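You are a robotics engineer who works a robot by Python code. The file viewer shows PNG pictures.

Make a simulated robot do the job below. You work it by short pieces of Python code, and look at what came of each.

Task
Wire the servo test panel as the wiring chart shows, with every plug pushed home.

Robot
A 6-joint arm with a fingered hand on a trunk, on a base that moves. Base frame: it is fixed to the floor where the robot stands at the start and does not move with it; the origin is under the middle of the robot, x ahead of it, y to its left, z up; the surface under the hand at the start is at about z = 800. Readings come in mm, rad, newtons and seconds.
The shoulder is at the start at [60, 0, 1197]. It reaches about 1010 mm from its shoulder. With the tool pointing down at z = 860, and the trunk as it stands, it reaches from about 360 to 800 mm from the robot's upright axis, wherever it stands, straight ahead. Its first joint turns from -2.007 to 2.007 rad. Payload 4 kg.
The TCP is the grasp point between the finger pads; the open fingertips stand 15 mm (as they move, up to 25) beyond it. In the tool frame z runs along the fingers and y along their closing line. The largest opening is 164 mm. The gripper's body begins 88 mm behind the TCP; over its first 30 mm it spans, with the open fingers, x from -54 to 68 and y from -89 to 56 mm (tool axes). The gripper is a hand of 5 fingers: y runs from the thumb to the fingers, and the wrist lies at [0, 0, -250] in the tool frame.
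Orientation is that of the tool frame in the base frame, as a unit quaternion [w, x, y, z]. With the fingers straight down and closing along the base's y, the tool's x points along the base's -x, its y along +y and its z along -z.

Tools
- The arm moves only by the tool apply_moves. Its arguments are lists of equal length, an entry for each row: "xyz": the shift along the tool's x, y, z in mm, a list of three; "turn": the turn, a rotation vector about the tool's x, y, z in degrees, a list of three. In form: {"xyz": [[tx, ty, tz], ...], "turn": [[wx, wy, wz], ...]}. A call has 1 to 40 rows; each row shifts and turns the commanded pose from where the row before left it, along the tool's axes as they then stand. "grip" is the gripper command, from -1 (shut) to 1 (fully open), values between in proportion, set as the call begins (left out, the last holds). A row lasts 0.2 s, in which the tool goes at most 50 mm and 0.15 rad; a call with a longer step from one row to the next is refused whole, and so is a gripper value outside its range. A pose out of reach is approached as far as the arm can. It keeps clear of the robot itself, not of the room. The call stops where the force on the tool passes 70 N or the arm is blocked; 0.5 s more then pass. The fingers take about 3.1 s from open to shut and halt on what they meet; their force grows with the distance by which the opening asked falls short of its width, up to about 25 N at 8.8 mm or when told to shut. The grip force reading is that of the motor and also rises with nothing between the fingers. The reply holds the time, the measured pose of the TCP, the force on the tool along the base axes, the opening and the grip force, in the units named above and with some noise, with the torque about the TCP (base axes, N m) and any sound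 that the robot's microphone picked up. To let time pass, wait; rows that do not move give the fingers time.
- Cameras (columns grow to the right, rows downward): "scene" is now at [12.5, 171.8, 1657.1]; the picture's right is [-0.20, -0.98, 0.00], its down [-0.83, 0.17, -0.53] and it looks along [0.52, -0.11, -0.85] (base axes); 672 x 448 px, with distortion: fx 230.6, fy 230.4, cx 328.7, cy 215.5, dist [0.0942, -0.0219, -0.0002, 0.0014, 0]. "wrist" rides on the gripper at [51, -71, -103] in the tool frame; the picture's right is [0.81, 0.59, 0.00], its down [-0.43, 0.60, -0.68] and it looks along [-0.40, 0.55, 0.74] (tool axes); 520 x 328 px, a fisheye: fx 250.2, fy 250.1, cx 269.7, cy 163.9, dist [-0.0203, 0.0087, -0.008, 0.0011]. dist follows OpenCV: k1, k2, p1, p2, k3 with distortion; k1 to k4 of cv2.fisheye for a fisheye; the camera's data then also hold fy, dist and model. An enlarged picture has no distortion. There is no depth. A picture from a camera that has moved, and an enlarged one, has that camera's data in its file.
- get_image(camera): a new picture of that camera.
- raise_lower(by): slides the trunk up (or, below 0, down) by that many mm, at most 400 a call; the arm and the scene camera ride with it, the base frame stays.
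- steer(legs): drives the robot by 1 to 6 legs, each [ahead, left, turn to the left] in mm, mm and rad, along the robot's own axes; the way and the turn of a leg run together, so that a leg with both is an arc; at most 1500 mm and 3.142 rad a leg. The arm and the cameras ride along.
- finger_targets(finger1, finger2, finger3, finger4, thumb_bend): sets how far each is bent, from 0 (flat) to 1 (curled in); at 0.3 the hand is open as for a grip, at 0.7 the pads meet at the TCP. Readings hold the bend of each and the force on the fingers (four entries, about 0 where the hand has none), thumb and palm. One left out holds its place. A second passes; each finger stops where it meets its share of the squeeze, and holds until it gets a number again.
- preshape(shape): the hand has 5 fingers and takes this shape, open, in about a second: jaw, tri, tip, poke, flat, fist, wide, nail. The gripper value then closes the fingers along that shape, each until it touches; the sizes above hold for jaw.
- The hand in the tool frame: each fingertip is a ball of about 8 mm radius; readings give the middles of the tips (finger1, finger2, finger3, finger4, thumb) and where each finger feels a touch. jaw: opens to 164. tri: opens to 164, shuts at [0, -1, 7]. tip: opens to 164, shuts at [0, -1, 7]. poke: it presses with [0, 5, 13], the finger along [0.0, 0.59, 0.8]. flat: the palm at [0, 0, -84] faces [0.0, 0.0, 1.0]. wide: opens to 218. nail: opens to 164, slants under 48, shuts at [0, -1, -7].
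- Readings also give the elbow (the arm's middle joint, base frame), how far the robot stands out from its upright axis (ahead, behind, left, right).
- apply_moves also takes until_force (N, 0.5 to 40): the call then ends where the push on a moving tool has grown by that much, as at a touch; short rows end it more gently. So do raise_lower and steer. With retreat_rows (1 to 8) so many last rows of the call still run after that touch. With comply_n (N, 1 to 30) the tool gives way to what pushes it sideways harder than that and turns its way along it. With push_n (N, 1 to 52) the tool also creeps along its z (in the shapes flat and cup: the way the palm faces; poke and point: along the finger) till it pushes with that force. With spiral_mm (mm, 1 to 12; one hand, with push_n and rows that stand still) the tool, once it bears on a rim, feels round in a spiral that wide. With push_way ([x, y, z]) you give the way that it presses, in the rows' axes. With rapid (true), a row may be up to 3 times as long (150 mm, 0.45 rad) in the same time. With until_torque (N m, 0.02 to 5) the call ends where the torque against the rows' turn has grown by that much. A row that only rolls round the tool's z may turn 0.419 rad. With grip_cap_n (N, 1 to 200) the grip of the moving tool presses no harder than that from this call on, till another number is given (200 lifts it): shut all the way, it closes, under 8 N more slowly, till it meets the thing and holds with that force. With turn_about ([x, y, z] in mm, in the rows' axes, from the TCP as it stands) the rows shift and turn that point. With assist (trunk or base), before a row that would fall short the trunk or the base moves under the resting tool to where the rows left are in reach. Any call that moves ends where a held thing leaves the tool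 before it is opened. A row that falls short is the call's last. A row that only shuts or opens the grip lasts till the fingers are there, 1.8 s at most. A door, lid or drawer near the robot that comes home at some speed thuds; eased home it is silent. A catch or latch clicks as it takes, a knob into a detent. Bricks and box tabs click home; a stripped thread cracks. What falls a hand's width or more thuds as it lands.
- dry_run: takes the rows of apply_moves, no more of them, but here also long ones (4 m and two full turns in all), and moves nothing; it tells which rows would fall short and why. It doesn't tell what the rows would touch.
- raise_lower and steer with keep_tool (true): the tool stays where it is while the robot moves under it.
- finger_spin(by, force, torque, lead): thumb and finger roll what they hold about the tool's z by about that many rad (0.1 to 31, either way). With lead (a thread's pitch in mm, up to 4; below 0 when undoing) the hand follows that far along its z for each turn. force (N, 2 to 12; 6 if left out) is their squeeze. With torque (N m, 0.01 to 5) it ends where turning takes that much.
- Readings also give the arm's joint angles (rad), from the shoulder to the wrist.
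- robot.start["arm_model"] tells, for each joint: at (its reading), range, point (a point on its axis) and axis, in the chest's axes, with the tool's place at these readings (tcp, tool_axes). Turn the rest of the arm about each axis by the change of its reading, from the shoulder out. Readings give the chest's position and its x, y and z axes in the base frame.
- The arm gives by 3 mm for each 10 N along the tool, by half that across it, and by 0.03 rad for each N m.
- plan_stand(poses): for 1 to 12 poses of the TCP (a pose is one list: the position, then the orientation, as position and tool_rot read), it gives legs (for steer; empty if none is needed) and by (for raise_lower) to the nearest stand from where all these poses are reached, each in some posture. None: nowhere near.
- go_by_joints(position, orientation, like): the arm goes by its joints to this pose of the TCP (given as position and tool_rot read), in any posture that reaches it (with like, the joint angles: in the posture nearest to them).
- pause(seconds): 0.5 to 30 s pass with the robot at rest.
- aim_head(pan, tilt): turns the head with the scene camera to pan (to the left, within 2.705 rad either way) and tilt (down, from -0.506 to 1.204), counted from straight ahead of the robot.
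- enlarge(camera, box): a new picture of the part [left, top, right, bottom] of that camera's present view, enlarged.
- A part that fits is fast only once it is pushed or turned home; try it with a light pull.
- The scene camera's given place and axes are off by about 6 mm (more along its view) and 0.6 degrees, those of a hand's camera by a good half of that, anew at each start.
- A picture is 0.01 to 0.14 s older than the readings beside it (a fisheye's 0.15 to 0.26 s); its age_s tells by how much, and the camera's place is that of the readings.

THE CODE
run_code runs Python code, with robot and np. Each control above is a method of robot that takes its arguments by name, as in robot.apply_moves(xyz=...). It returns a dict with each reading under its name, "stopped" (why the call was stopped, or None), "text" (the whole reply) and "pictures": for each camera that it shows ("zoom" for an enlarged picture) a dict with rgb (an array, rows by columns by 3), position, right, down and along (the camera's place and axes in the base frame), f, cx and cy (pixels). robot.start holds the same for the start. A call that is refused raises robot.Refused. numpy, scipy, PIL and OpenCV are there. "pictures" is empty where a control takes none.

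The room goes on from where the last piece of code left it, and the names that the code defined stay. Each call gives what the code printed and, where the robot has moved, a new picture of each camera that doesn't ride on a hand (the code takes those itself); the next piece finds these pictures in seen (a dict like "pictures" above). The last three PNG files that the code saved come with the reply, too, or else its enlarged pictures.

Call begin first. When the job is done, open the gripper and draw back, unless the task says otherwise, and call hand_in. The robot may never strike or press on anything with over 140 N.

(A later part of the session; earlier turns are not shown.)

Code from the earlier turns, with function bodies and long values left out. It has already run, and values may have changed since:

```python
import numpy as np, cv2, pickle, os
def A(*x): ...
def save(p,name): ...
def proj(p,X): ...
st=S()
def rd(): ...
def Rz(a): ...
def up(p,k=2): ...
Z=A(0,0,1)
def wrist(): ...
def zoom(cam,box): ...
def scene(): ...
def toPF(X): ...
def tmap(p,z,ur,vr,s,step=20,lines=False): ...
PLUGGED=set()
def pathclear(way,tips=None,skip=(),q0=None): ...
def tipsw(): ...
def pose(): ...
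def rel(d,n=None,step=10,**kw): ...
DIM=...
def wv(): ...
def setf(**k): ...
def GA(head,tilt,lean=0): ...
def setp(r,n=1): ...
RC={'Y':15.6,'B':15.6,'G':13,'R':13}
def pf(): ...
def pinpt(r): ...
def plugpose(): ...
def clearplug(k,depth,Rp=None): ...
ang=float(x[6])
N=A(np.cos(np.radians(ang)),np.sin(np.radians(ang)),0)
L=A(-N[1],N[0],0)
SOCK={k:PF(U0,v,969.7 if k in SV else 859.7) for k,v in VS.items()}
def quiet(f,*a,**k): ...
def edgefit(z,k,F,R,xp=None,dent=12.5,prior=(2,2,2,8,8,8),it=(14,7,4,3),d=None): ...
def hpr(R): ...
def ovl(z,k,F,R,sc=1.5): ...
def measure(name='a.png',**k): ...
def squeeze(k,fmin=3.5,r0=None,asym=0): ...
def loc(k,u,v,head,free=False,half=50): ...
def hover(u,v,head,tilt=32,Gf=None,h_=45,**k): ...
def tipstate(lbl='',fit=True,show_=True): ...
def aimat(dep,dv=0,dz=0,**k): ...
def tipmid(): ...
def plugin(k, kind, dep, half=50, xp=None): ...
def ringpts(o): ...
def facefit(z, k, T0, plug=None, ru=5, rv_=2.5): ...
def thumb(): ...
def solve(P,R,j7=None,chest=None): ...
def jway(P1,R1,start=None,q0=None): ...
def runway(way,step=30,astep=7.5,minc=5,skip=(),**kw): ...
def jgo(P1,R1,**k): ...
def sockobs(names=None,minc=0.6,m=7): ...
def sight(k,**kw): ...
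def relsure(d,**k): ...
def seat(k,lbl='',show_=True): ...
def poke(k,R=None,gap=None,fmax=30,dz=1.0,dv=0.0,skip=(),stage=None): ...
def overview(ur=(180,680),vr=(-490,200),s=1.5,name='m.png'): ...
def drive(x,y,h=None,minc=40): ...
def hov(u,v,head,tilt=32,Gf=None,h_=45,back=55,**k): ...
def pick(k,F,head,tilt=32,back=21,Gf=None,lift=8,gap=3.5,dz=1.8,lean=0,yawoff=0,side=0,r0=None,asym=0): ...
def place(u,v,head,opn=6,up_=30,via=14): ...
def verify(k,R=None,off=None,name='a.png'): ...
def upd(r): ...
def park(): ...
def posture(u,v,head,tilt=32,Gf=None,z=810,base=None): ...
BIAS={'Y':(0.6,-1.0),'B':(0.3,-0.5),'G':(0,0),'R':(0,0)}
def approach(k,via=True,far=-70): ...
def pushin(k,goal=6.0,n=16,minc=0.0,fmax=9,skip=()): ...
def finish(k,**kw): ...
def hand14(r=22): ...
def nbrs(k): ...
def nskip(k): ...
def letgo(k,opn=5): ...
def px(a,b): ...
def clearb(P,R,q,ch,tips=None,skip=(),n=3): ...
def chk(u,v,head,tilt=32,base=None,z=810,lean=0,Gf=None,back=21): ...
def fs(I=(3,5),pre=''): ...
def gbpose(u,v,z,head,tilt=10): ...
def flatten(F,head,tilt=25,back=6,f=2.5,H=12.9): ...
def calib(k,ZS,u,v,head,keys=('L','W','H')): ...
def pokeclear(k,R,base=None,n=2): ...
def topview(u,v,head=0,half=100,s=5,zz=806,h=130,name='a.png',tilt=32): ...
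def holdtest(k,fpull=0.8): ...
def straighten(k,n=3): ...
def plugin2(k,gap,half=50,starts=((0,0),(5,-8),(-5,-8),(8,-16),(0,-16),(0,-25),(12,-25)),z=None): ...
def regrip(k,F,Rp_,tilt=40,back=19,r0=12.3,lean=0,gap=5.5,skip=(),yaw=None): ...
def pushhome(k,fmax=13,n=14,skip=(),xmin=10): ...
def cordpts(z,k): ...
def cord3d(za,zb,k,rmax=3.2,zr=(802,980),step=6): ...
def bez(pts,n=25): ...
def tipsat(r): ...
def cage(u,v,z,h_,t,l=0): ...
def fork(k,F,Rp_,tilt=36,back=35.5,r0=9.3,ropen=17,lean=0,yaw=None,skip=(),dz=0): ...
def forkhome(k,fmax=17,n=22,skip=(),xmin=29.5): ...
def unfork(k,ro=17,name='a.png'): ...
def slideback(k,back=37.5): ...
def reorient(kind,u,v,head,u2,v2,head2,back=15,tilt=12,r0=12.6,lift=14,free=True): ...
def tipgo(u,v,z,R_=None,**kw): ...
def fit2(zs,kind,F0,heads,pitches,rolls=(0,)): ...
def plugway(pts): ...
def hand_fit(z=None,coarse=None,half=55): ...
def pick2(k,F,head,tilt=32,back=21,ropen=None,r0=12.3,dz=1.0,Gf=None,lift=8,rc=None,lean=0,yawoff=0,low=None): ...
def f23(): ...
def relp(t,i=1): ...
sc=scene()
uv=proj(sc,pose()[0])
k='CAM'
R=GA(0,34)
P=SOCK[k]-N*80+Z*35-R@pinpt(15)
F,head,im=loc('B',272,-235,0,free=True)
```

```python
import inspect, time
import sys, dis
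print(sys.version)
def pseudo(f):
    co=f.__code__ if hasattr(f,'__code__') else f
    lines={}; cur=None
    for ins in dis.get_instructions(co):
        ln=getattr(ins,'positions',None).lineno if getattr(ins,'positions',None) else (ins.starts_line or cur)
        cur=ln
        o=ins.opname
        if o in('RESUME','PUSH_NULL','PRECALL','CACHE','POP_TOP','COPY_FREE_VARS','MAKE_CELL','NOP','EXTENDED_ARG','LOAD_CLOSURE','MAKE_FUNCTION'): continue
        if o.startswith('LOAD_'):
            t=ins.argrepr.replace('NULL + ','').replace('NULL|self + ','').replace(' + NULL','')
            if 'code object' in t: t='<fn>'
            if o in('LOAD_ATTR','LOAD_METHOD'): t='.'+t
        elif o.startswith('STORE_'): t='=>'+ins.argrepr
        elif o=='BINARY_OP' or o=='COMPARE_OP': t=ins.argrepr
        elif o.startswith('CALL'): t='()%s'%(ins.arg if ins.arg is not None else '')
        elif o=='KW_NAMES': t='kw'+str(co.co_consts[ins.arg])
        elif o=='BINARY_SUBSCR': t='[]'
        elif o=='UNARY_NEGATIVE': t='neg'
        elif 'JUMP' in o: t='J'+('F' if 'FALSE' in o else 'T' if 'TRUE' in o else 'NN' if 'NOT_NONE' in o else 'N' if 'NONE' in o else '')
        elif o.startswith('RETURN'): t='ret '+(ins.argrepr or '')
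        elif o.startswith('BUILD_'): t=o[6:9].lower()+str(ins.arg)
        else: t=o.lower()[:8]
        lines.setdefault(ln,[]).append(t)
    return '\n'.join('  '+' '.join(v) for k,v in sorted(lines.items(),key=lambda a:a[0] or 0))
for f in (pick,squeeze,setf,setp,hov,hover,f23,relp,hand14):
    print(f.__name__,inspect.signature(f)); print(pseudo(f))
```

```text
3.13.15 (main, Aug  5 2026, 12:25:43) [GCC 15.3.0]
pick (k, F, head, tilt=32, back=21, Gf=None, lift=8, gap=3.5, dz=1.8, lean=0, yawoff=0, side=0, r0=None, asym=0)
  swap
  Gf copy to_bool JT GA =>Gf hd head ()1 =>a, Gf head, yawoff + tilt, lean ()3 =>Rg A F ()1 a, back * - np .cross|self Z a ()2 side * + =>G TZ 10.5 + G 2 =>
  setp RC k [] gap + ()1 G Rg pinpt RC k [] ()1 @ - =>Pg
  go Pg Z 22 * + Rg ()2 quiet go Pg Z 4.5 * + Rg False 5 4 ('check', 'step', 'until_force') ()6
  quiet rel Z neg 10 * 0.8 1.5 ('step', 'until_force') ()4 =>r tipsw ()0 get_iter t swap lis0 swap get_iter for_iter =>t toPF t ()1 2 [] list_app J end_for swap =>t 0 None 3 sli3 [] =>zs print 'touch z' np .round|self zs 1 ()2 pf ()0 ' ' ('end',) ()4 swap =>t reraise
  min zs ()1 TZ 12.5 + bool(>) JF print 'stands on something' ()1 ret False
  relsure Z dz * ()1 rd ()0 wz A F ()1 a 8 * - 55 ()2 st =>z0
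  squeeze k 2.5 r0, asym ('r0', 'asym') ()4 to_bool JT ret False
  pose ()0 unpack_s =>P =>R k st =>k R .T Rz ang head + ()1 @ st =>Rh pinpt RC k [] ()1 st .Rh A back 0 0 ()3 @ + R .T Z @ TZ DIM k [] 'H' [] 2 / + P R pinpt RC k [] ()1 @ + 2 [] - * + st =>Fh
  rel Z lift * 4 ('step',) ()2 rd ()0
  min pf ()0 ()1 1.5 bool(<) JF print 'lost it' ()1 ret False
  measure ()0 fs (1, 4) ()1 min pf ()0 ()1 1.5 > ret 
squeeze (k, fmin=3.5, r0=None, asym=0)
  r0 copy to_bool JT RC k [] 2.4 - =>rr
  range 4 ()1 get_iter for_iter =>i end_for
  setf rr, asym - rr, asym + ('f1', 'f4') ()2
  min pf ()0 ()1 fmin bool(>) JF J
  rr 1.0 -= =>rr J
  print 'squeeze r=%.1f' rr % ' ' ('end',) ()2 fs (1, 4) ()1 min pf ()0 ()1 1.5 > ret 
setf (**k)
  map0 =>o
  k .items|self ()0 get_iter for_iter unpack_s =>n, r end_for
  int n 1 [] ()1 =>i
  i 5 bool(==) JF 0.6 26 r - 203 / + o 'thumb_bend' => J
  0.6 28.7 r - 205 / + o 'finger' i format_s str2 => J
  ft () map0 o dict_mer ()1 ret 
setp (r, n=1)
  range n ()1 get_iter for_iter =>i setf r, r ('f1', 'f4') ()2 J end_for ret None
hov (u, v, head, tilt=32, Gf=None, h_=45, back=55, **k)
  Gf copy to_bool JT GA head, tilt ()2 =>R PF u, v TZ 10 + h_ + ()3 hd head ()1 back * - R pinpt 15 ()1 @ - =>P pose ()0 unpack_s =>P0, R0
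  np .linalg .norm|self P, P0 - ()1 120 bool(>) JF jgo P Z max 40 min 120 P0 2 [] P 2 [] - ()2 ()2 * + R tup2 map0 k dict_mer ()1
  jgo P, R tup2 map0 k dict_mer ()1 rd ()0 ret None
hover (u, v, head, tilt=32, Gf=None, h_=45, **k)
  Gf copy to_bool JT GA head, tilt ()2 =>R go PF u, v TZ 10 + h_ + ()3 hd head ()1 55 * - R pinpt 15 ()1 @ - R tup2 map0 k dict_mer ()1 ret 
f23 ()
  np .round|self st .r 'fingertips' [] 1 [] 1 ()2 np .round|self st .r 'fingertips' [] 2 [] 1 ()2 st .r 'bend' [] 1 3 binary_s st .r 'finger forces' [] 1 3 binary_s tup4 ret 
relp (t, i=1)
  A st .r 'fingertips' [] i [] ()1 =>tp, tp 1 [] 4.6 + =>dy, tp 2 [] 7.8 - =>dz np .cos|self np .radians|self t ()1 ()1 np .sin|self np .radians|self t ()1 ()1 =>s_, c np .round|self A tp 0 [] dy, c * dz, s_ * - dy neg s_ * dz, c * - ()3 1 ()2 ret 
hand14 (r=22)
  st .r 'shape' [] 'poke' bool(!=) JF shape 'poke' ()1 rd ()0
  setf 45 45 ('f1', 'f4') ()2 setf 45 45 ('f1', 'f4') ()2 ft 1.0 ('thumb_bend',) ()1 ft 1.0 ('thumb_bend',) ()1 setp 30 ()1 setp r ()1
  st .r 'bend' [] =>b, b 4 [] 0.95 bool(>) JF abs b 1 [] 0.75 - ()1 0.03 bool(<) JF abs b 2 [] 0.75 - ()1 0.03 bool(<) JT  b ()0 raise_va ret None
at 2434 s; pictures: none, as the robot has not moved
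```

```python
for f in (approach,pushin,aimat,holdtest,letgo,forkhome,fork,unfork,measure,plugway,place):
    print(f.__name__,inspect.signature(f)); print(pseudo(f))
```

```text
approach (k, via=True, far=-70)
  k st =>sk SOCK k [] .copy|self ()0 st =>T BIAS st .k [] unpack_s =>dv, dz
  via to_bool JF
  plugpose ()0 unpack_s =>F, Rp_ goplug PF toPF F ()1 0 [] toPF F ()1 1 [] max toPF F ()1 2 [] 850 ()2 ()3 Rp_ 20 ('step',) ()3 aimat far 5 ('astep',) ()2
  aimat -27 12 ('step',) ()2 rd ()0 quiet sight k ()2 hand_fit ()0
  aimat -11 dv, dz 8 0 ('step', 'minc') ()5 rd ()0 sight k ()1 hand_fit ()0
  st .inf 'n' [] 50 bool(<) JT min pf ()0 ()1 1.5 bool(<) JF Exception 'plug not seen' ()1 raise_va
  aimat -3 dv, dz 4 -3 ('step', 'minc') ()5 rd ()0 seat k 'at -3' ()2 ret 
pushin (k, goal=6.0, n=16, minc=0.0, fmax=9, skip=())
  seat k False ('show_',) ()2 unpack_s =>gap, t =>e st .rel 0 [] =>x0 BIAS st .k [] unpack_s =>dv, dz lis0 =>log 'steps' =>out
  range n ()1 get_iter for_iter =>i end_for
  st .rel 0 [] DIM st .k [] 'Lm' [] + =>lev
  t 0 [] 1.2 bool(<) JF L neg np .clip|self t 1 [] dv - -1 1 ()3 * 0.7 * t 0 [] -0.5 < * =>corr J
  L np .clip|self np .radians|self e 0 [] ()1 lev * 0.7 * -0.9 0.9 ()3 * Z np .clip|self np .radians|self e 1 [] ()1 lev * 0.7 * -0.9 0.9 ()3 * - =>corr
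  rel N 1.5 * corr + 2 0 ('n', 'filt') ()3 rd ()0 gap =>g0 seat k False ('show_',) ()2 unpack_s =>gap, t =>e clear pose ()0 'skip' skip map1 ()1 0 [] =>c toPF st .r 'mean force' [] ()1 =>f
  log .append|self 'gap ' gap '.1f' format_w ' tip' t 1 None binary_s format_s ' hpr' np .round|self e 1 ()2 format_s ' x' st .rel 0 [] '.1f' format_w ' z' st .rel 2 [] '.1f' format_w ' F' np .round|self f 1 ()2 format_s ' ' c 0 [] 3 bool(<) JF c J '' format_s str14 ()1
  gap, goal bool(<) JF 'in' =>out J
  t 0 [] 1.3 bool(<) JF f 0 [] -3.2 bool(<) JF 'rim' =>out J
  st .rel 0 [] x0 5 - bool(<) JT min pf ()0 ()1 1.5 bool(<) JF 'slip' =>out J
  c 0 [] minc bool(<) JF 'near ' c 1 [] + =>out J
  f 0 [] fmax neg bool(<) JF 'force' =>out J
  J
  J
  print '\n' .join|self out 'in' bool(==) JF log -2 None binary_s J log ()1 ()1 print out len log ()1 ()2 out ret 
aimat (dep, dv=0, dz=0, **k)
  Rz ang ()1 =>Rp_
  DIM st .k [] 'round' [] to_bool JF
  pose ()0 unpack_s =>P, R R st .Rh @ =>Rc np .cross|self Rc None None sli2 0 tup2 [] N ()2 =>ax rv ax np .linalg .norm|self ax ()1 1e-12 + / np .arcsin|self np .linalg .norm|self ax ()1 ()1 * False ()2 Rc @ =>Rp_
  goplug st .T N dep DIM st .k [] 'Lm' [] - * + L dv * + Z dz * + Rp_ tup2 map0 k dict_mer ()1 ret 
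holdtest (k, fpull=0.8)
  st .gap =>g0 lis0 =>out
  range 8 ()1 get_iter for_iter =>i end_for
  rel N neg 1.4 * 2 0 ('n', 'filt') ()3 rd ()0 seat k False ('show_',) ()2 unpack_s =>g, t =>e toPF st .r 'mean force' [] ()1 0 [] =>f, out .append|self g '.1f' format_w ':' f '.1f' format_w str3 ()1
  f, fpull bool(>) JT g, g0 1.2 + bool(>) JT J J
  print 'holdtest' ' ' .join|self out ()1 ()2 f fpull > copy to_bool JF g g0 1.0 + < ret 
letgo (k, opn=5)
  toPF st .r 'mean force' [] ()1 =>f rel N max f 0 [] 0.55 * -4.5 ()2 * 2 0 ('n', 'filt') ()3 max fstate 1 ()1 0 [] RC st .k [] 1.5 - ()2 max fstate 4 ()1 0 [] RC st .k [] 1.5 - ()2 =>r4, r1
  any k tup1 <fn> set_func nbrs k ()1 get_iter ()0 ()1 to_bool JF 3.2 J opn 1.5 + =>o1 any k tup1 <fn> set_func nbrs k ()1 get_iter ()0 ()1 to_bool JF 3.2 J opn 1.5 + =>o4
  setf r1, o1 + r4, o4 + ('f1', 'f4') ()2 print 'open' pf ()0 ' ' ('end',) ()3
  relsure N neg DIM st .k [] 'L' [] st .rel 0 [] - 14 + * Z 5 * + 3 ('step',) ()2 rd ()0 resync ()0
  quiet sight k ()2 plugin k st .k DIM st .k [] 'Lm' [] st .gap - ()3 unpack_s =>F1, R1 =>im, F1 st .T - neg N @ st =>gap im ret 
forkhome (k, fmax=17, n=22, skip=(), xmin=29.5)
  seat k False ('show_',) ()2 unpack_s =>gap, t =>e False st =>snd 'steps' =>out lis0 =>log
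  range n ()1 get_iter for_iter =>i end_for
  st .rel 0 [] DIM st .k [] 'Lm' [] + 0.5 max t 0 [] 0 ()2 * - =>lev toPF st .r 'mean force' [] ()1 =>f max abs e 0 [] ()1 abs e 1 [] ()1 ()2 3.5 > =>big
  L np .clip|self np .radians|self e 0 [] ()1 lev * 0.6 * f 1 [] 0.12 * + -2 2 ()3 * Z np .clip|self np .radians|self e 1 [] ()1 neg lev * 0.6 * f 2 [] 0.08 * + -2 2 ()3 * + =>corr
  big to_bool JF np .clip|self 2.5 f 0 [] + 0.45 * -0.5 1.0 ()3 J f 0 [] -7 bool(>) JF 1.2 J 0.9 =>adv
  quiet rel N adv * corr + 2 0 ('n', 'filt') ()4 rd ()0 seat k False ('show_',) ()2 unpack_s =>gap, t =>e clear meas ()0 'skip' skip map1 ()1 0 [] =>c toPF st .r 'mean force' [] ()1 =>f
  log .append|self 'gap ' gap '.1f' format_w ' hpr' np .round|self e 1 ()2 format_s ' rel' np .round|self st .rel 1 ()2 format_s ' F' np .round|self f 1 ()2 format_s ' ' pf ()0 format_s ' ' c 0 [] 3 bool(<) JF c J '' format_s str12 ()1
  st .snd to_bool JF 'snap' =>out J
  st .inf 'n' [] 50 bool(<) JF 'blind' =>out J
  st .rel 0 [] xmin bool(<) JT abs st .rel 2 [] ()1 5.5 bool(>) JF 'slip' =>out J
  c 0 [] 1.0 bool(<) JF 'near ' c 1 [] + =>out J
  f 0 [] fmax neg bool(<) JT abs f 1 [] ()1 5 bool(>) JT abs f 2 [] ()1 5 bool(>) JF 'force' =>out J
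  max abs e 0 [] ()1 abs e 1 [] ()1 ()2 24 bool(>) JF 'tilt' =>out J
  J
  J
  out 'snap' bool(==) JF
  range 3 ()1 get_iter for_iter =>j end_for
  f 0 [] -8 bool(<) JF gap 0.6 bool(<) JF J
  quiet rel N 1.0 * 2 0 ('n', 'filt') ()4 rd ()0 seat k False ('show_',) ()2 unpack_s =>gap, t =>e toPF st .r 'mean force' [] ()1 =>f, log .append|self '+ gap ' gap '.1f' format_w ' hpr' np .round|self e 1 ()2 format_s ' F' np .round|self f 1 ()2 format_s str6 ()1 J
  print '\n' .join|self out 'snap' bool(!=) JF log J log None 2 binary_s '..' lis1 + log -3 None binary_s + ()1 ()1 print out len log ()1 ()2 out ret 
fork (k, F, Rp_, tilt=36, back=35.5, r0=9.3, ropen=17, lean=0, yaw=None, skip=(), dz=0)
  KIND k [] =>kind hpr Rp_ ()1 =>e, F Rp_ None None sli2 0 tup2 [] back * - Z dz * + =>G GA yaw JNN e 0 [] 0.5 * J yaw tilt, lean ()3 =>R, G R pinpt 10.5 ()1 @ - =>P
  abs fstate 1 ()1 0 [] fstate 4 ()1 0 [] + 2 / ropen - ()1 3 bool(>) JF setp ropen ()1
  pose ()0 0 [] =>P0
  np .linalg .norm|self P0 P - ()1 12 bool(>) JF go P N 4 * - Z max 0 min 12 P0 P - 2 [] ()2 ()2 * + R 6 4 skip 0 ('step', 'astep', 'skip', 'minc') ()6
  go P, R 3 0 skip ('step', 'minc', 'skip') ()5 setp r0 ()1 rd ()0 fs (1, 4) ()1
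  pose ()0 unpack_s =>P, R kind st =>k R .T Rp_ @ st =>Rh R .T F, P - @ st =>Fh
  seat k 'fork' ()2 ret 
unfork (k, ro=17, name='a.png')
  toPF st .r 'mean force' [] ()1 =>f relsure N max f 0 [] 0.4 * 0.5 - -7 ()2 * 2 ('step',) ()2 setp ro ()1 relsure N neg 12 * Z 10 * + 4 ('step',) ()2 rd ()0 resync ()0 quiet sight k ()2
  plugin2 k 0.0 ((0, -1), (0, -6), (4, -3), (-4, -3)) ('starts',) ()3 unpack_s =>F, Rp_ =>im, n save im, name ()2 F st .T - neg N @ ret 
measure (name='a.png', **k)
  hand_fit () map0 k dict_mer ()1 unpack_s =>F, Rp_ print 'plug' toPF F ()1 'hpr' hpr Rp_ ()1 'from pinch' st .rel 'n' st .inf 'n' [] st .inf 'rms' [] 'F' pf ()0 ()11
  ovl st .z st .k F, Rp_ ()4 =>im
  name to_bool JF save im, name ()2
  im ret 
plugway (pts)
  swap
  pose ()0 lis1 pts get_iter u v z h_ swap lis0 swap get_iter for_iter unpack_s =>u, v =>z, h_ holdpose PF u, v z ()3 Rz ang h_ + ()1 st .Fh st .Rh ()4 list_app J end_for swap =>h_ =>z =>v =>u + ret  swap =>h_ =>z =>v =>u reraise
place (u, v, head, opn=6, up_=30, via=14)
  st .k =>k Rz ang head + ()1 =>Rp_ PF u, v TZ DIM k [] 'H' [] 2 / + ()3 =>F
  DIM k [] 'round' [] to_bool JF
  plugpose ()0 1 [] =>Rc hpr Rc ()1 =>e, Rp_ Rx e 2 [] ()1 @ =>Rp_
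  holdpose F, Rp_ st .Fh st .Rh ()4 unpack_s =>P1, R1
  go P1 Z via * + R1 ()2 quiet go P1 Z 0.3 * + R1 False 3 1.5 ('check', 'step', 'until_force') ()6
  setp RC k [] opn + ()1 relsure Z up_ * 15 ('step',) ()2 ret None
at 2434 s; pictures: none, as the robot has not moved
```

```python
print(toPF(F),head, st.r['bend'], toPF(pose()[0]))
print(DIM, RC, BIAS, PLUGGED)
w=wrist(); save(up(w,2),'w.png')
s=scene(); save(up(s,1.9) if False else s,'s.png')
```

```text
[ 278.13 -240.05  805.15] -3.2390265132120137 [0.64, 0.75, 0.75, 0.64, 1.0] [ 209.99 -234.92  860.01]
{'Y': {'L': 27.95, 'W': 16.85, 'H': 12.9, 'Lm': 12.3, 'Wm': 12, 'Hm': 8, 'round': False}, 'B': {'L': 27.95, 'W': 16.85, 'H': 12.9, 'Lm': 8.5, 'Wm': 12, 'Hm': 4.5, 'round': False}, 'G': {'L': 26.0, 'W': 12, 'H': 12, 'Lm': 14, 'Wm': 3.5, 'Hm': 3.5, 'round': True}, 'R': {'L': 26.0, 'W': 12, 'H': 12, 'Lm': 10, 'Wm': 5.5, 'Hm': 5.5, 'round': True}} {'Y': 15.6, 'B': 15.6, 'G': 13, 'R': 13} {'Y': (0.6, -1.0), 'B': (0.8, -0.7), 'G': (0, 0), 'R': (0, 0)} {'WO', 'EO', 'CAM', 'EI', 'SO', 'GI', 'WI', 'SI'}
at 2434 s; pictures: w.png, s.png
```

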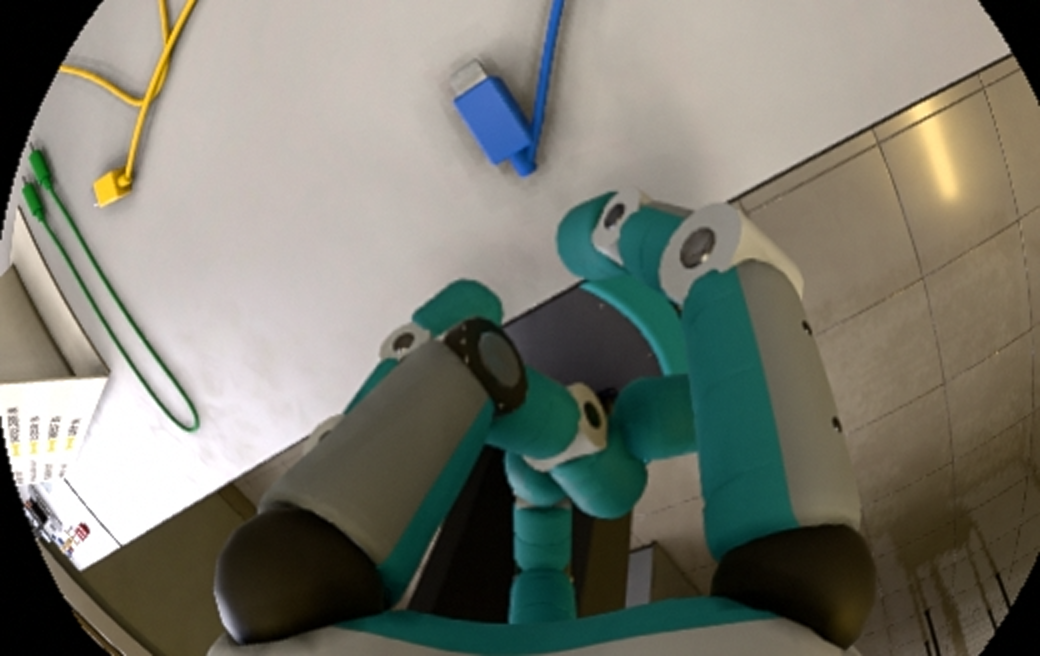

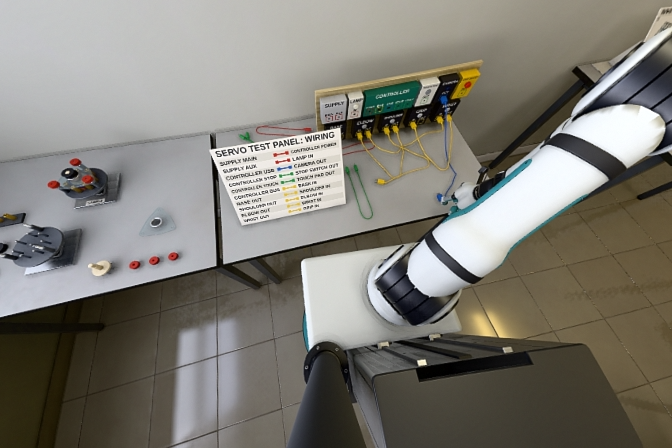

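```python
w=wrist()
im=tmap(w,803,(220,360),(-310,-180),6,step=10)
print(type(im))
save(im,'m.png')
print(pseudo(reorient)); print(pseudo(pinpt)); print(pseudo(pick2))
```

```text
<class 'numpy.ndarray'>
  GB head, tilt ()2 =>R PF u, v TZ 55 + ()3 hd head ()1 30 * - R pinpt 15 ()1 @ - =>P pose ()0 0 [] =>P0
  abs Rot .from_matrix|self pose ()0 1 [] .T R @ ()1 .magnitude|self ()0 ()1 0.7 bool(>) JF
  P0 2 [] TZ 110 + bool(<) JF rel Z TZ 110 + P0 2 [] - * 15 ('step',) ()2
  jgo P Z 60 * + R ()2
  jgo P, R ()2 rd ()0 loc kind, u v, head free ('free',) ()5 unpack_s =>F, head =>im save im 'b.png' ()2
  pick kind, F head, tilt back GB r0 1.0 ('tilt', 'back', 'Gf', 'r0', 'dz') ()8 =>ok
  ok to_bool JF place u2, v2 head2 45 lift ('up_', 'via') ()5 rd ()0 loc kind, u2 v2, head2 True ('free',) ()5 unpack_s =>F, head =>im save im 'c.png' ()2
  F, head tup2 ret 
  A 0 -0.309 r * 7 ()3 ret 
  swap
  Gf copy to_bool JT GA =>Gf, rc copy to_bool JT RC k [] =>rc, ropen copy to_bool JT rc 3.6 + =>ropen hd head ()1 =>a, Gf head, yawoff + tilt, lean ()3 =>Rg A F ()1 a, back * - =>G TZ 10.5 + G 2 =>
  setp ropen ()1 G Rg pinpt rc ()1 @ - =>Pg
  go Pg Z 22 * + Rg ()2 quiet go Pg Z 4.5 * + Rg False 5 4 ('check', 'step', 'until_force') ()6
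  quiet rel Z neg 10 * 0.8 1.5 ('step', 'until_force') ()4 tipsw ()0 get_iter t swap lis0 swap get_iter for_iter =>t toPF t ()1 2 [] list_app J end_for swap =>t 0 None 3 sli3 [] =>zs print 'touch z' np .round|self zs 1 ()2 pf ()0 ' ' ('end',) ()4 swap =>t reraise
  min zs ()1 TZ 12.8 + bool(>) JF print 'stands on something' ()1 ret False
  relsure Z 1.5 * ()1 rd ()0 wz A F ()1 a 10 * - 55 ()2 =>z z st =>z0
  edgefit z k, F Rz ang head + ()1 (3, 3, 1.5, 1, 3, 4) ('prior',) ()5 unpack_s =>F_ =>R_ =>inf pose ()0 unpack_s =>P =>R R_ .T F_ P R pinpt rc ()1 @ + - @ =>d print 'pre' d inf 'n' [] inf 'rms' [] ()4
  inf 'n' [] 70 bool(<) JT np .linalg .norm|self F_ F - ()1 5 bool(>) JF A F ()1 Rz ang head + ()1 =>R_ =>F_ np .zeros|self 3 ()1 =>c J
  a np .clip|self d 0 [] back - -3 3 ()3 * np .cross|self Z a ()2 np .clip|self d 1 [] 0.5 - -2 2 ()3 * + =>c
  relsure c Z dz 1.5 - * + 2 0 ('n', 'filt') ()3 setp r0 ()1 fs (1, 4) ()1
  pose ()0 unpack_s =>P =>R k st =>k R .T R_ @ st =>Rh R .T F_ P - @ st =>Fh
  min pf ()0 ()1 1.0 bool(<) JF print 'no hold' ()1 ret False
  relsure Z lift * 3 ('step',) ()2 rd ()0
  min pf ()0 ()1 1.0 bool(<) JF print 'lost it' ()1 ret False
  measure ()0 ret True
at 2434 s; pictures: m.png
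```

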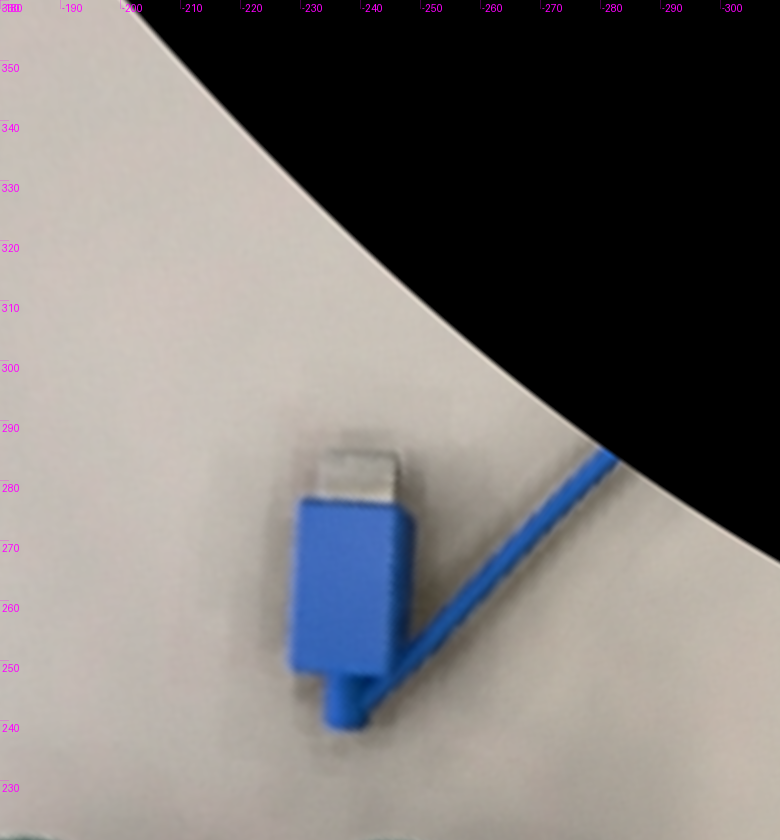

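```python
ok=pick('B',F,head,tilt=18,back=8,r0=12.7,dz=1.0,gap=3.0)
print(ok)
```

```text
touch z [810.6 809.1] (0.1, 0.0) squeeze r=12.7  f1[14.53  1.88  8.3 ] F=6.7 t=[11.5, -2.6, 10.6] f4[14.49 -1.34  7.8 ] F=5.9 t=[-10.9, -1.8, 10.3] ft [1.8, 0.1, 4.3]
BAD FIT 36 0.013
plug [ 277.02 -240.81  814.32] hpr [-3.24 -0.04 -0.04] from pinch [10.38  0.15 -2.02] n 36 0.013 F (4.0, 4.0)
 f1[14.53  1.88  8.3 ] F=4.0 t=[9.1, -3.2, 7.6] f4[13.87 -2.93  7.  ] F=4.0 t=[-8.5, -2.2, 6.8] ft [-0.4, 0.0, -0.2]
True
at 2443 s; pictures: scene, a.png
```

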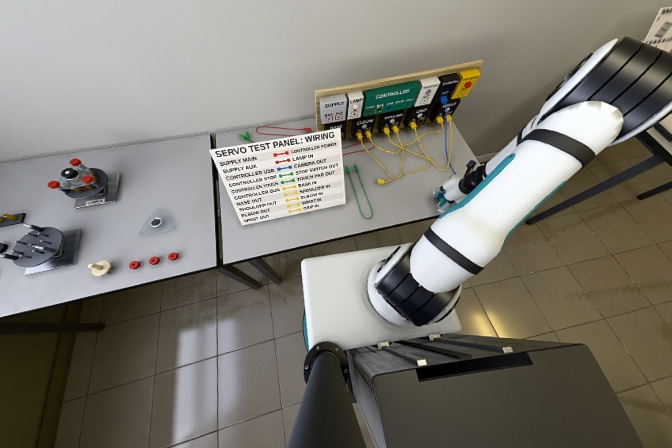

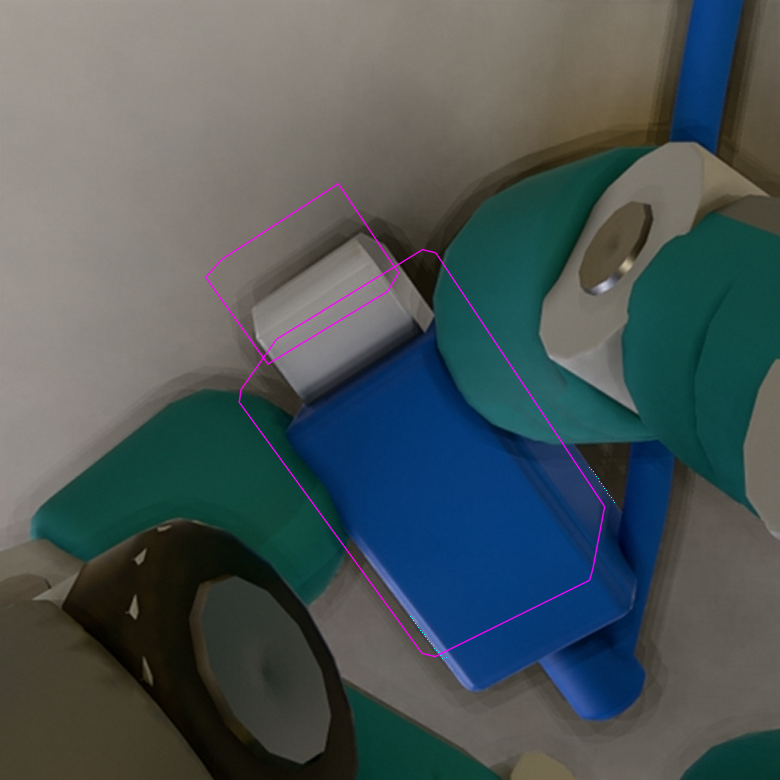

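```python
P,R=pose()
st.Fh=st.Fh-st.Rh@A(6,0,0)
im=measure()
print(pseudo(hand_fit))
print(pseudo(runway))
```

```text
plug [ 267.43 -241.66  816.57] hpr [ -9.33 -17.51 -15.8 ] from pinch [ 1.01 -1.09 -0.38] n 78 0.05 F (4.0, 4.0)
  pose ()0 unpack_s =>P, R P, R st .Fh @ + =>F0 R st .Rh @ =>R0 st .k =>k
  z JNN wz F0 R0 None None sli2 0 tup2 [] 8 * - half ()2 =>z
  st .r 'fingertips' [] =>tips, P R A tips 0 [] ()1 A tips 3 [] ()1 + 2 / @ + =>pin lis0 =>out
  coarse JNN (False, True) J coarse tup1 get_iter for_iter =>c end_for
  F0 R0 =>Rp_, F
  c to_bool JF
  F0 R0 tup2 <fn> set_func =>par
  fitplug z lis1 k, par np .zeros|self 6 ()1 <fn> occl 3 ('it',) ()7 =>o, par o 0 [] ()1 unpack_s =>F, Rp_ =>_
  edgefit z, k F, Rp_ pin, F - Rp_ None None sli2 0 tup2 [] @ (4, 4, 4, 12, 12, 12) ('prior',) ()6 unpack_s =>F, Rp_ =>inf, Rp_ .T F, pin - @ =>d
  np .linalg .norm|self F F0 - ()1 7 bool(>) JT np .hypot|self d 1 [] d 2 [] ()2 9 bool(>) JF 0 inf 'n' =>
  out .append|self inf 'n' [] inf 'rms' [] 0.08 < * len out ()1 F, Rp_ inf, z 'pts' [] tup6 ()1
  inf 'n' [] 90 bool(>=) JT J inf 'rms' [] 0.05 bool(<) JT J np .abs|self inf 'x' [] None 3 binary_s ()1 .max|self ()0 1.5 bool(<) JT J J
  max out <fn> ('key',) ()2 unpack_s =>_, F =>Rp_, inf z 'pts' => z st =>z inf st =>inf
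  inf 'n' [] 50 bool(>=) JF inf 'rms' [] 0.12 bool(<) JF R .T F, P - @ st =>Fh R .T Rp_ @ st =>Rh J
  print 'BAD FIT' inf 'n' [] inf 'rms' [] ()3 F0 R0 =>Rp_, F
  Rp_ .T F, pin - @ st =>rel
  F, Rp_ tup2 ret 
  pathclear way, skip ('skip',) ()2 =>c
  c 'margin' [] 0.01 bool(<) JT c 'err' [] 1 bool(>) JT c 'dq' [] 0.7 bool(>) JT c 'clear' [] 0 [] minc bool(<) JF Exception 'path bad ' c format_s str2 ()1 raise_va
  lis0 =>xyz lis0 =>turn
  zip way None -1 binary_s way 1 None binary_s ()2 get_iter for_iter unpack_s unpack_s =>Pa, Ra unpack_s =>Pb, Rb end_for
  rows_between Pa, Ra A Pb ()1 Rb, step astep ()6 unpack_s =>a, b xyz, a += =>xyz, turn b += =>turn J
  range 0 len xyz ()1 40 ()3 get_iter for_iter =>i end_for
  send xyz, i i 40 + binary_s turn, i i 40 + binary_s tup2 map0 kw dict_mer ()1 =>r
  r 'stopped' [] to_bool JT J Exception 'stopped ' r 'stopped' [] + ()1 raise_va
  r ret
at 2443 s; pictures: a.png
```

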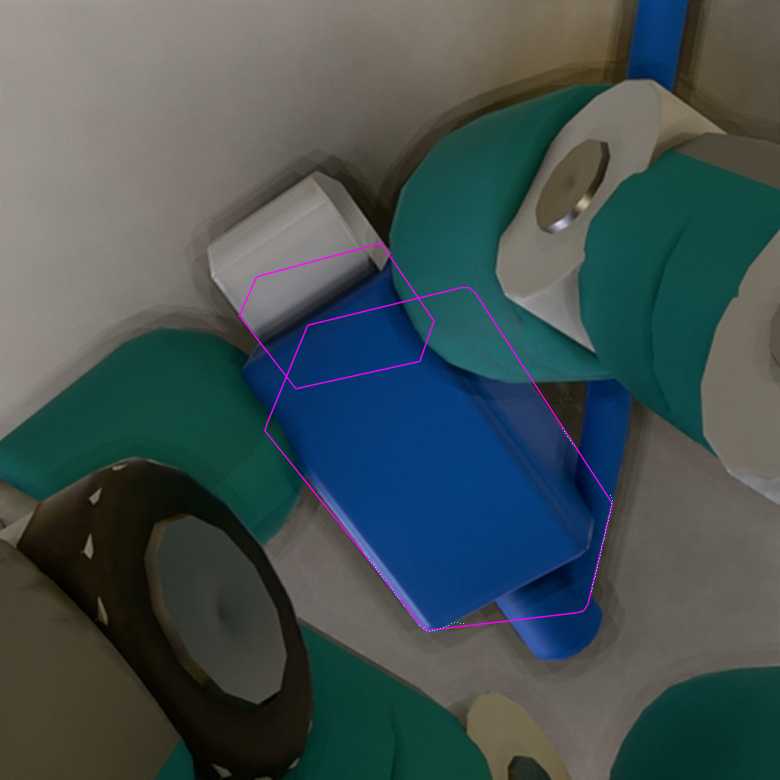

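```python
P,R=pose()
st.Rh=R.T@Rz(ang+head); st.Fh=pinpt(14.3)+st.Rh@A(7,0,0)+R.T@Z*(-3.5)
Fp,Rp_=plugpose(); print(toPF(Fp))
z0=toPF(Fp)[2]
way=plugway([(285,-225,z0+2,20),(295,-205,z0+2,50),(303,-187,z0+2,80),(310,-170,z0+2,105)])
print(pathclear(way))
r=runway(way,step=12,astep=5,minc=-5)
rd(); fs((1,4))
w=wrist(); save(up(w,2),'w.png')
```

```text
[ 275.63 -240.73  814.17]
{'q': array([0.72, 0.94, 0.  , 1.62, 0.2 , 0.87, 0.36]), 'margin': 0.54, 'err': 0.0, 'dq': 0.05, 'clear': (7.8, 'table', 'f1l2')}
 f1[14.53  1.88  8.3 ] F=4.0 t=[10.0, -2.6, 8.8] f4[13.87 -2.93  7.  ] F=4.0 t=[-7.9, -2.1, 6.8] ft [-0.3, 0.7, 0.7]
at 2449 s; pictures: scene, w.png
```

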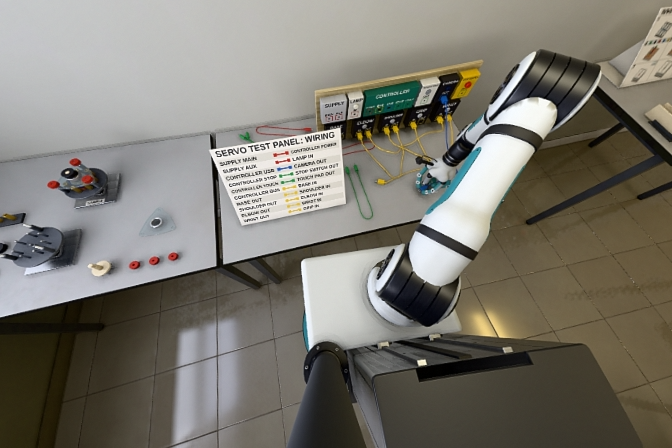

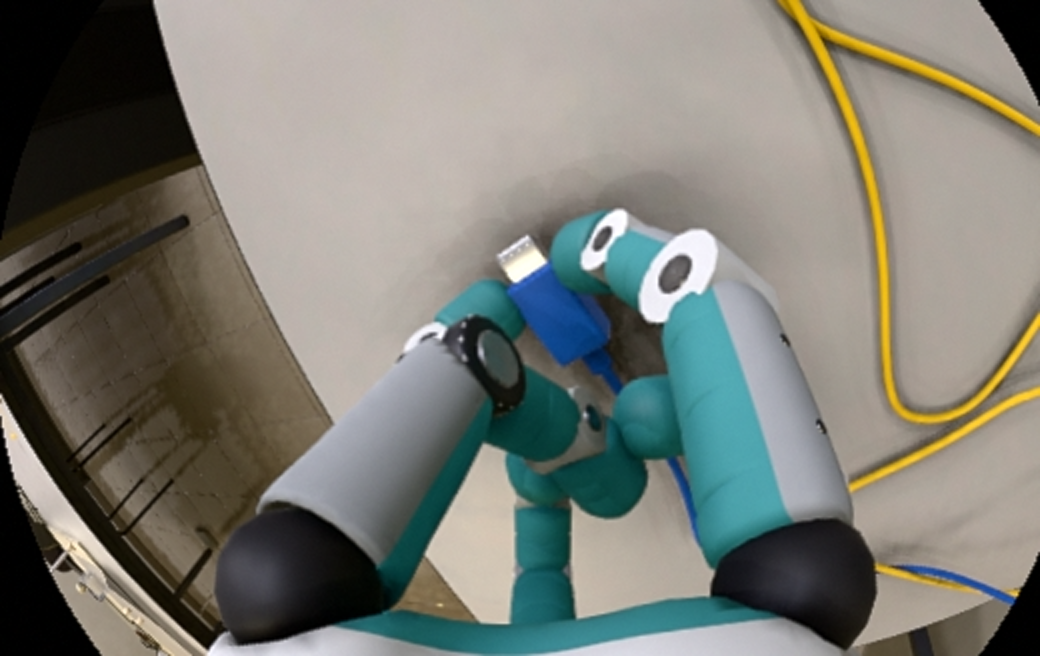

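```python
r=quiet(rel,-Z*11,step=1.0,until_force=1.5)
print([np.round(toPF(t),1) for t in tipsw()][:4], pf())
relsure(Z*0.8)
setp(20); relsure(Z*40,step=12); rd()
F,head,im=loc('B',310,-170,105,free=True); save(im,'b.png')
```

```text
[array([ 327.4, -173.7,  808.7]), array([ 338.9, -208. ,  839.2]), array([ 307.8, -216.1,  839.8]), array([ 300.2, -182.6,  809.7])] (4.7, 4.2)
loc [ 312.24 -172.32  805.3 ] [105.11  -0.46   0.19] 131 0.012
at 2454 s; pictures: scene, b.png
```

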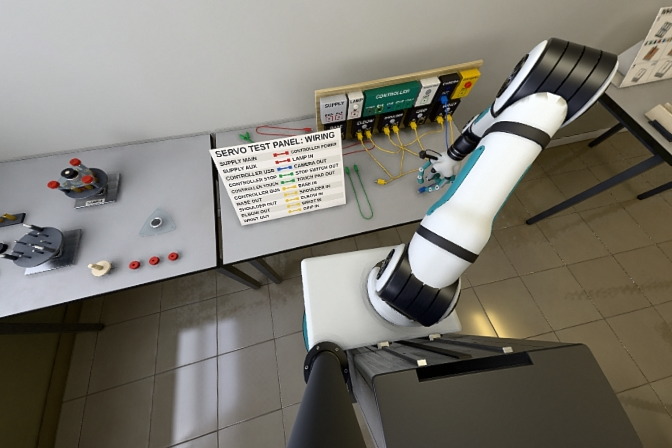

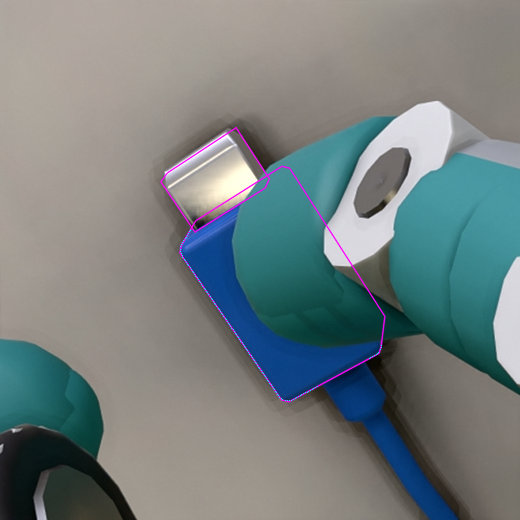

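```python
hov(312,-172,105,tilt=26,h_=70)
print(st.r['shape'], f23(), relp(26,1), relp(26,2))
setp(19.1)
setf(f2=45,f3=45); print(st.r['shape'],f23(), relp(26,1), relp(26,2))
w1=wrist()
setf(f1=14.3,f4=14.3,f2=20,f3=20); print(f23(), relp(26,1), relp(26,2), st.r['fingertips'])
w2=wrist()
rd(); print(f23(), relp(26,1), relp(26,2))
save(np.vstack([up(w1,1.6)['rgb'] if isinstance(up(w1,1.6),dict) else up(w1,1.6), up(w2,1.6)['rgb'] if isinstance(up(w2,1.6),dict) else up(w2,1.6)]),'w.png')
```

```text
fingers (array([ 16.6,  22.2, -31.8]), array([-15.5,  21.9, -32.2]), [0.75, 0.75], [0.0, 0.1]) [16.6 41.4 23.8] [-15.5  41.4  24.3]
fingers (array([ 14.2,  18. , -19.4]), array([-12.5,  18. , -19.1]), [0.73, 0.73], [0.1, 0.0]) [14.2 32.2 14.5] [-12.5  32.1  14.3]
(array([  6. ,   5.1, -10. ]), array([ -5.8,   4.9, -10.4]), [0.76, 0.76], [0.1, 0.0]) [ 6.  16.5 11.7] [-5.8 16.5 12.2] [[12.8, -3.7, 7.5], [6.0, 5.1, -10.0], [-5.8, 4.9, -10.4], [-12.6, -4.0, 7.0], [0.2, 27.6, -40.2]]
(array([ 7.2,  7.6, -4.8]), array([-7.4,  8.3, -3. ]), [0.73, 0.73], [0.0, 0.0]) [ 7.2 16.5  6. ] [-7.4 16.3  4.1]
at 2459 s; pictures: scene, w.png
```

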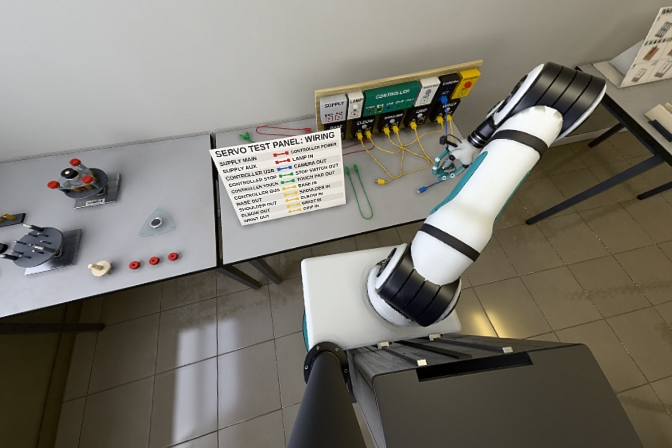

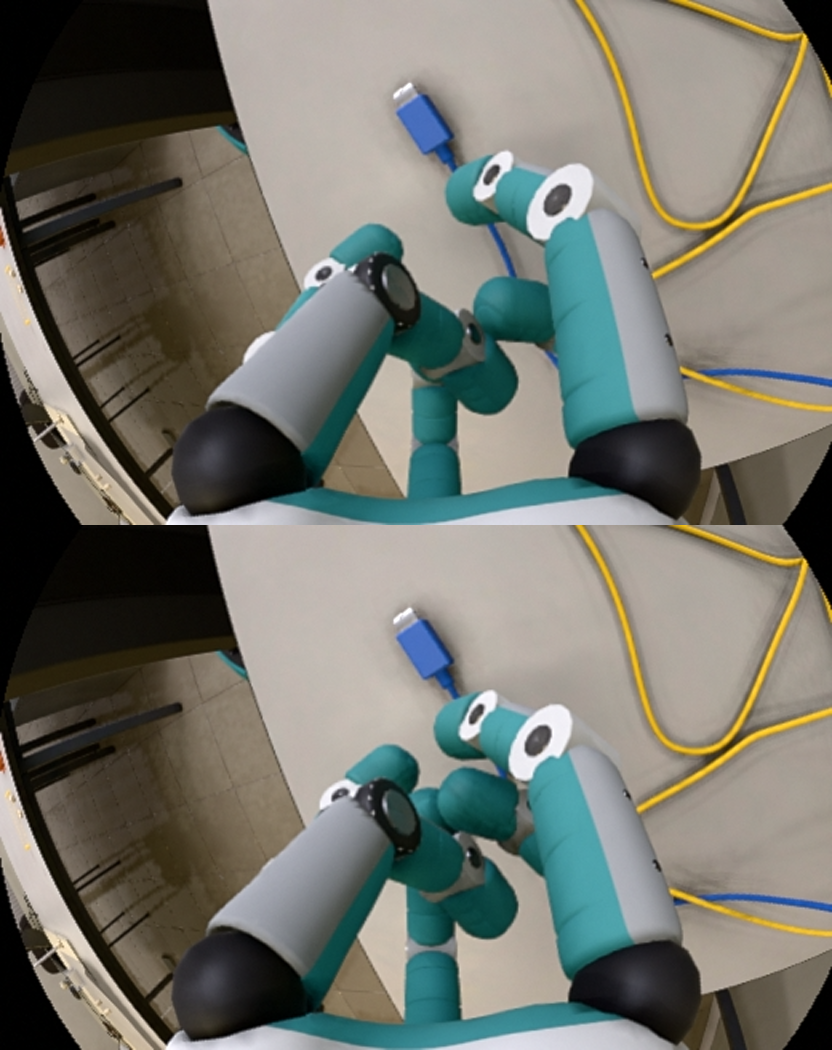

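```python
for i in range(3):
    rd(); print(f23(), relp(26,1), relp(26,2), st.r['fingertips'][0], st.r['fingertips'][3])
w2=wrist(); save(up(w2,2),'w.png')
print(pseudo(rd)); print(pseudo(seat)); print(pseudo(sight)); print(pseudo(clearplug)); print(pseudo(nskip))
```

```text
(array([ 9.3, 12.6,  3.3]), array([-8.8, 13.5,  3. ]), [0.68, 0.68], [0.0, 0.0]) [ 9.3 17.4 -3.5] [-8.8 18.4 -3.6] [12.8, -3.7, 7.5] [-12.6, -4.0, 7.0]
(array([11.8, 16. ,  5.7]), array([-10.9,  15.9,   6.2]), [0.64, 0.65], [0.1, 0.0]) [11.8 19.4 -7.1] [-10.9  19.1  -7.5] [12.8, -3.7, 7.5] [-12.6, -4.0, 7.0]
(array([12. , 15.8,  7.4]), array([-10.9,  15.9,   6.2]), [0.64, 0.65], [0.0, 0.0]) [12.  18.5 -8.6] [-10.9  19.1  -7.5] [12.8, -3.7, 7.5] [-12.6, -4.0, 7.0]
  upd robot .pause|self 0.5 ('seconds',) ()1 ()1 ret 
  hand_fit 60 ('half',) ()1 unpack_s =>F, Rp_ facefit st .z k st .T F, Rp_ tup2 ()4 unpack_s =>q, du =>dv toPF st .r .get|self 'mean force' ()1 copy to_bool JT st .r 'ft_force' [] ()1 =>f
  st .T q 8 bool(>) JF N du * L dv * + J N neg 0.25 * f 0 [] * + =>T toPF F, Rp_ None None sli2 0 tup2 [] DIM st .k [] 'Lm' [] * + T - ()1 =>t hpr Rp_ ()1 =>e, F T - neg N @ =>gap
  show_ to_bool JF print lbl 'gap %.1f' gap % 'tip' t 'hpr' e 'pinch' st .rel 'F' f pf ()0 'face q%.0f %.1f %.1f' q, du dv tup3 % ()12
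  gap st =>gap gap, t e tup3 ret 
  getattr st 'sk' None ()3 k bool(!=) JF k st =>sk SOCK k [] .copy|self ()0 st =>T
  sockobs None 0.6 9 ()3 unpack_s =>w =>ob w 'position' [] =>p toPF st .T SOCK k [] - ()1 =>d0
  ob to_bool JT print 'no sight' ()1 ret None
  d0 ob p tup3 <fn> set_func =>f
  least_squares f d0 'soft_l1' 2 ('loss', 'f_scale') ()4 =>s, s .x st =>d SOCK k [] PF s .x ()0 + st =>T
  print 'sight' s .x 'rms %.2f' f s .x ()1 None -3 binary_s .std|self ()0 0.08 * % ' ' .join|self <fn> ob get_iter ()0 ()1 ()4 s .x ret 
  Rp JNN Rz ang ()1 J Rp =>Rp
  holdpose SOCK k [] N depth DIM st .k [] 'Lm' [] - * + Rp st .Fh st .Rh ()4 unpack_s =>P, R ik P, R st .r 'joint angles' [] ()3 unpack_s =>q, e =>m round m 2 ()2 round e 1 ()2 clear P, R None q ()4 tup3 ret 
  tuple <fn> nbrs k ()1 get_iter ()0 ()1 ret
at 2461 s; pictures: scene, w.png
```

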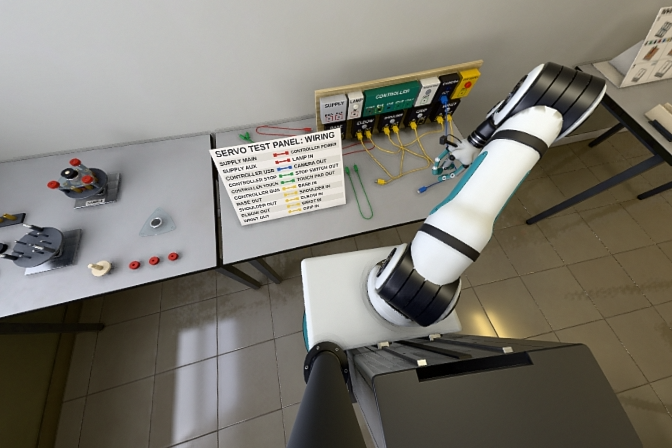

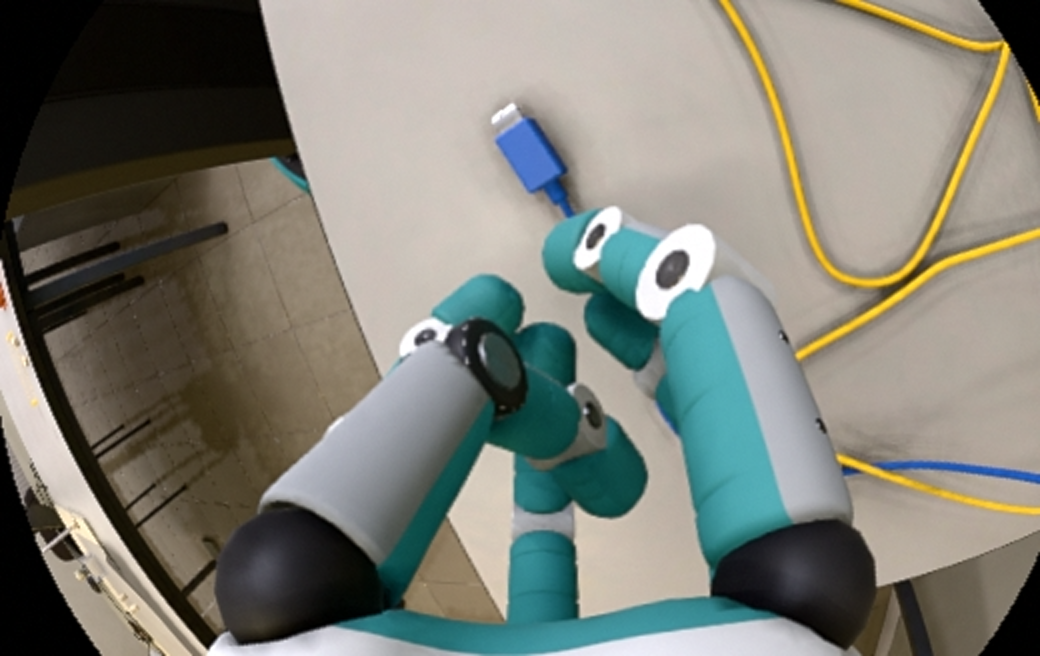

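```python
hand14(22); print(f23())
hov(312,-172,105,tilt=26)
F,head,im=loc('B',312.2,-172.3,105.1,free=True); save(im,'b.png')
print(chk(312,-172,105,26,back=20))
```

```text
(array([ 16.3,  22.4, -32. ]), array([-15.7,  22.2, -32. ]), [0.76, 0.75], [0.0, 0.0])
loc [ 311.43 -172.14  804.87] [104.99  -0.1    0.34] 282 0.017
(0.34, array([0.75, 1.07, 0.  , 1.42, 0.23, 1.08, 0.32]), [(2.4, 'table', 'f1l2'), (202.9, 'plugCAM', 'wrist'), (208.1, 'plugGI', 'f2l0')])
at 2470 s; pictures: scene, b.png
```

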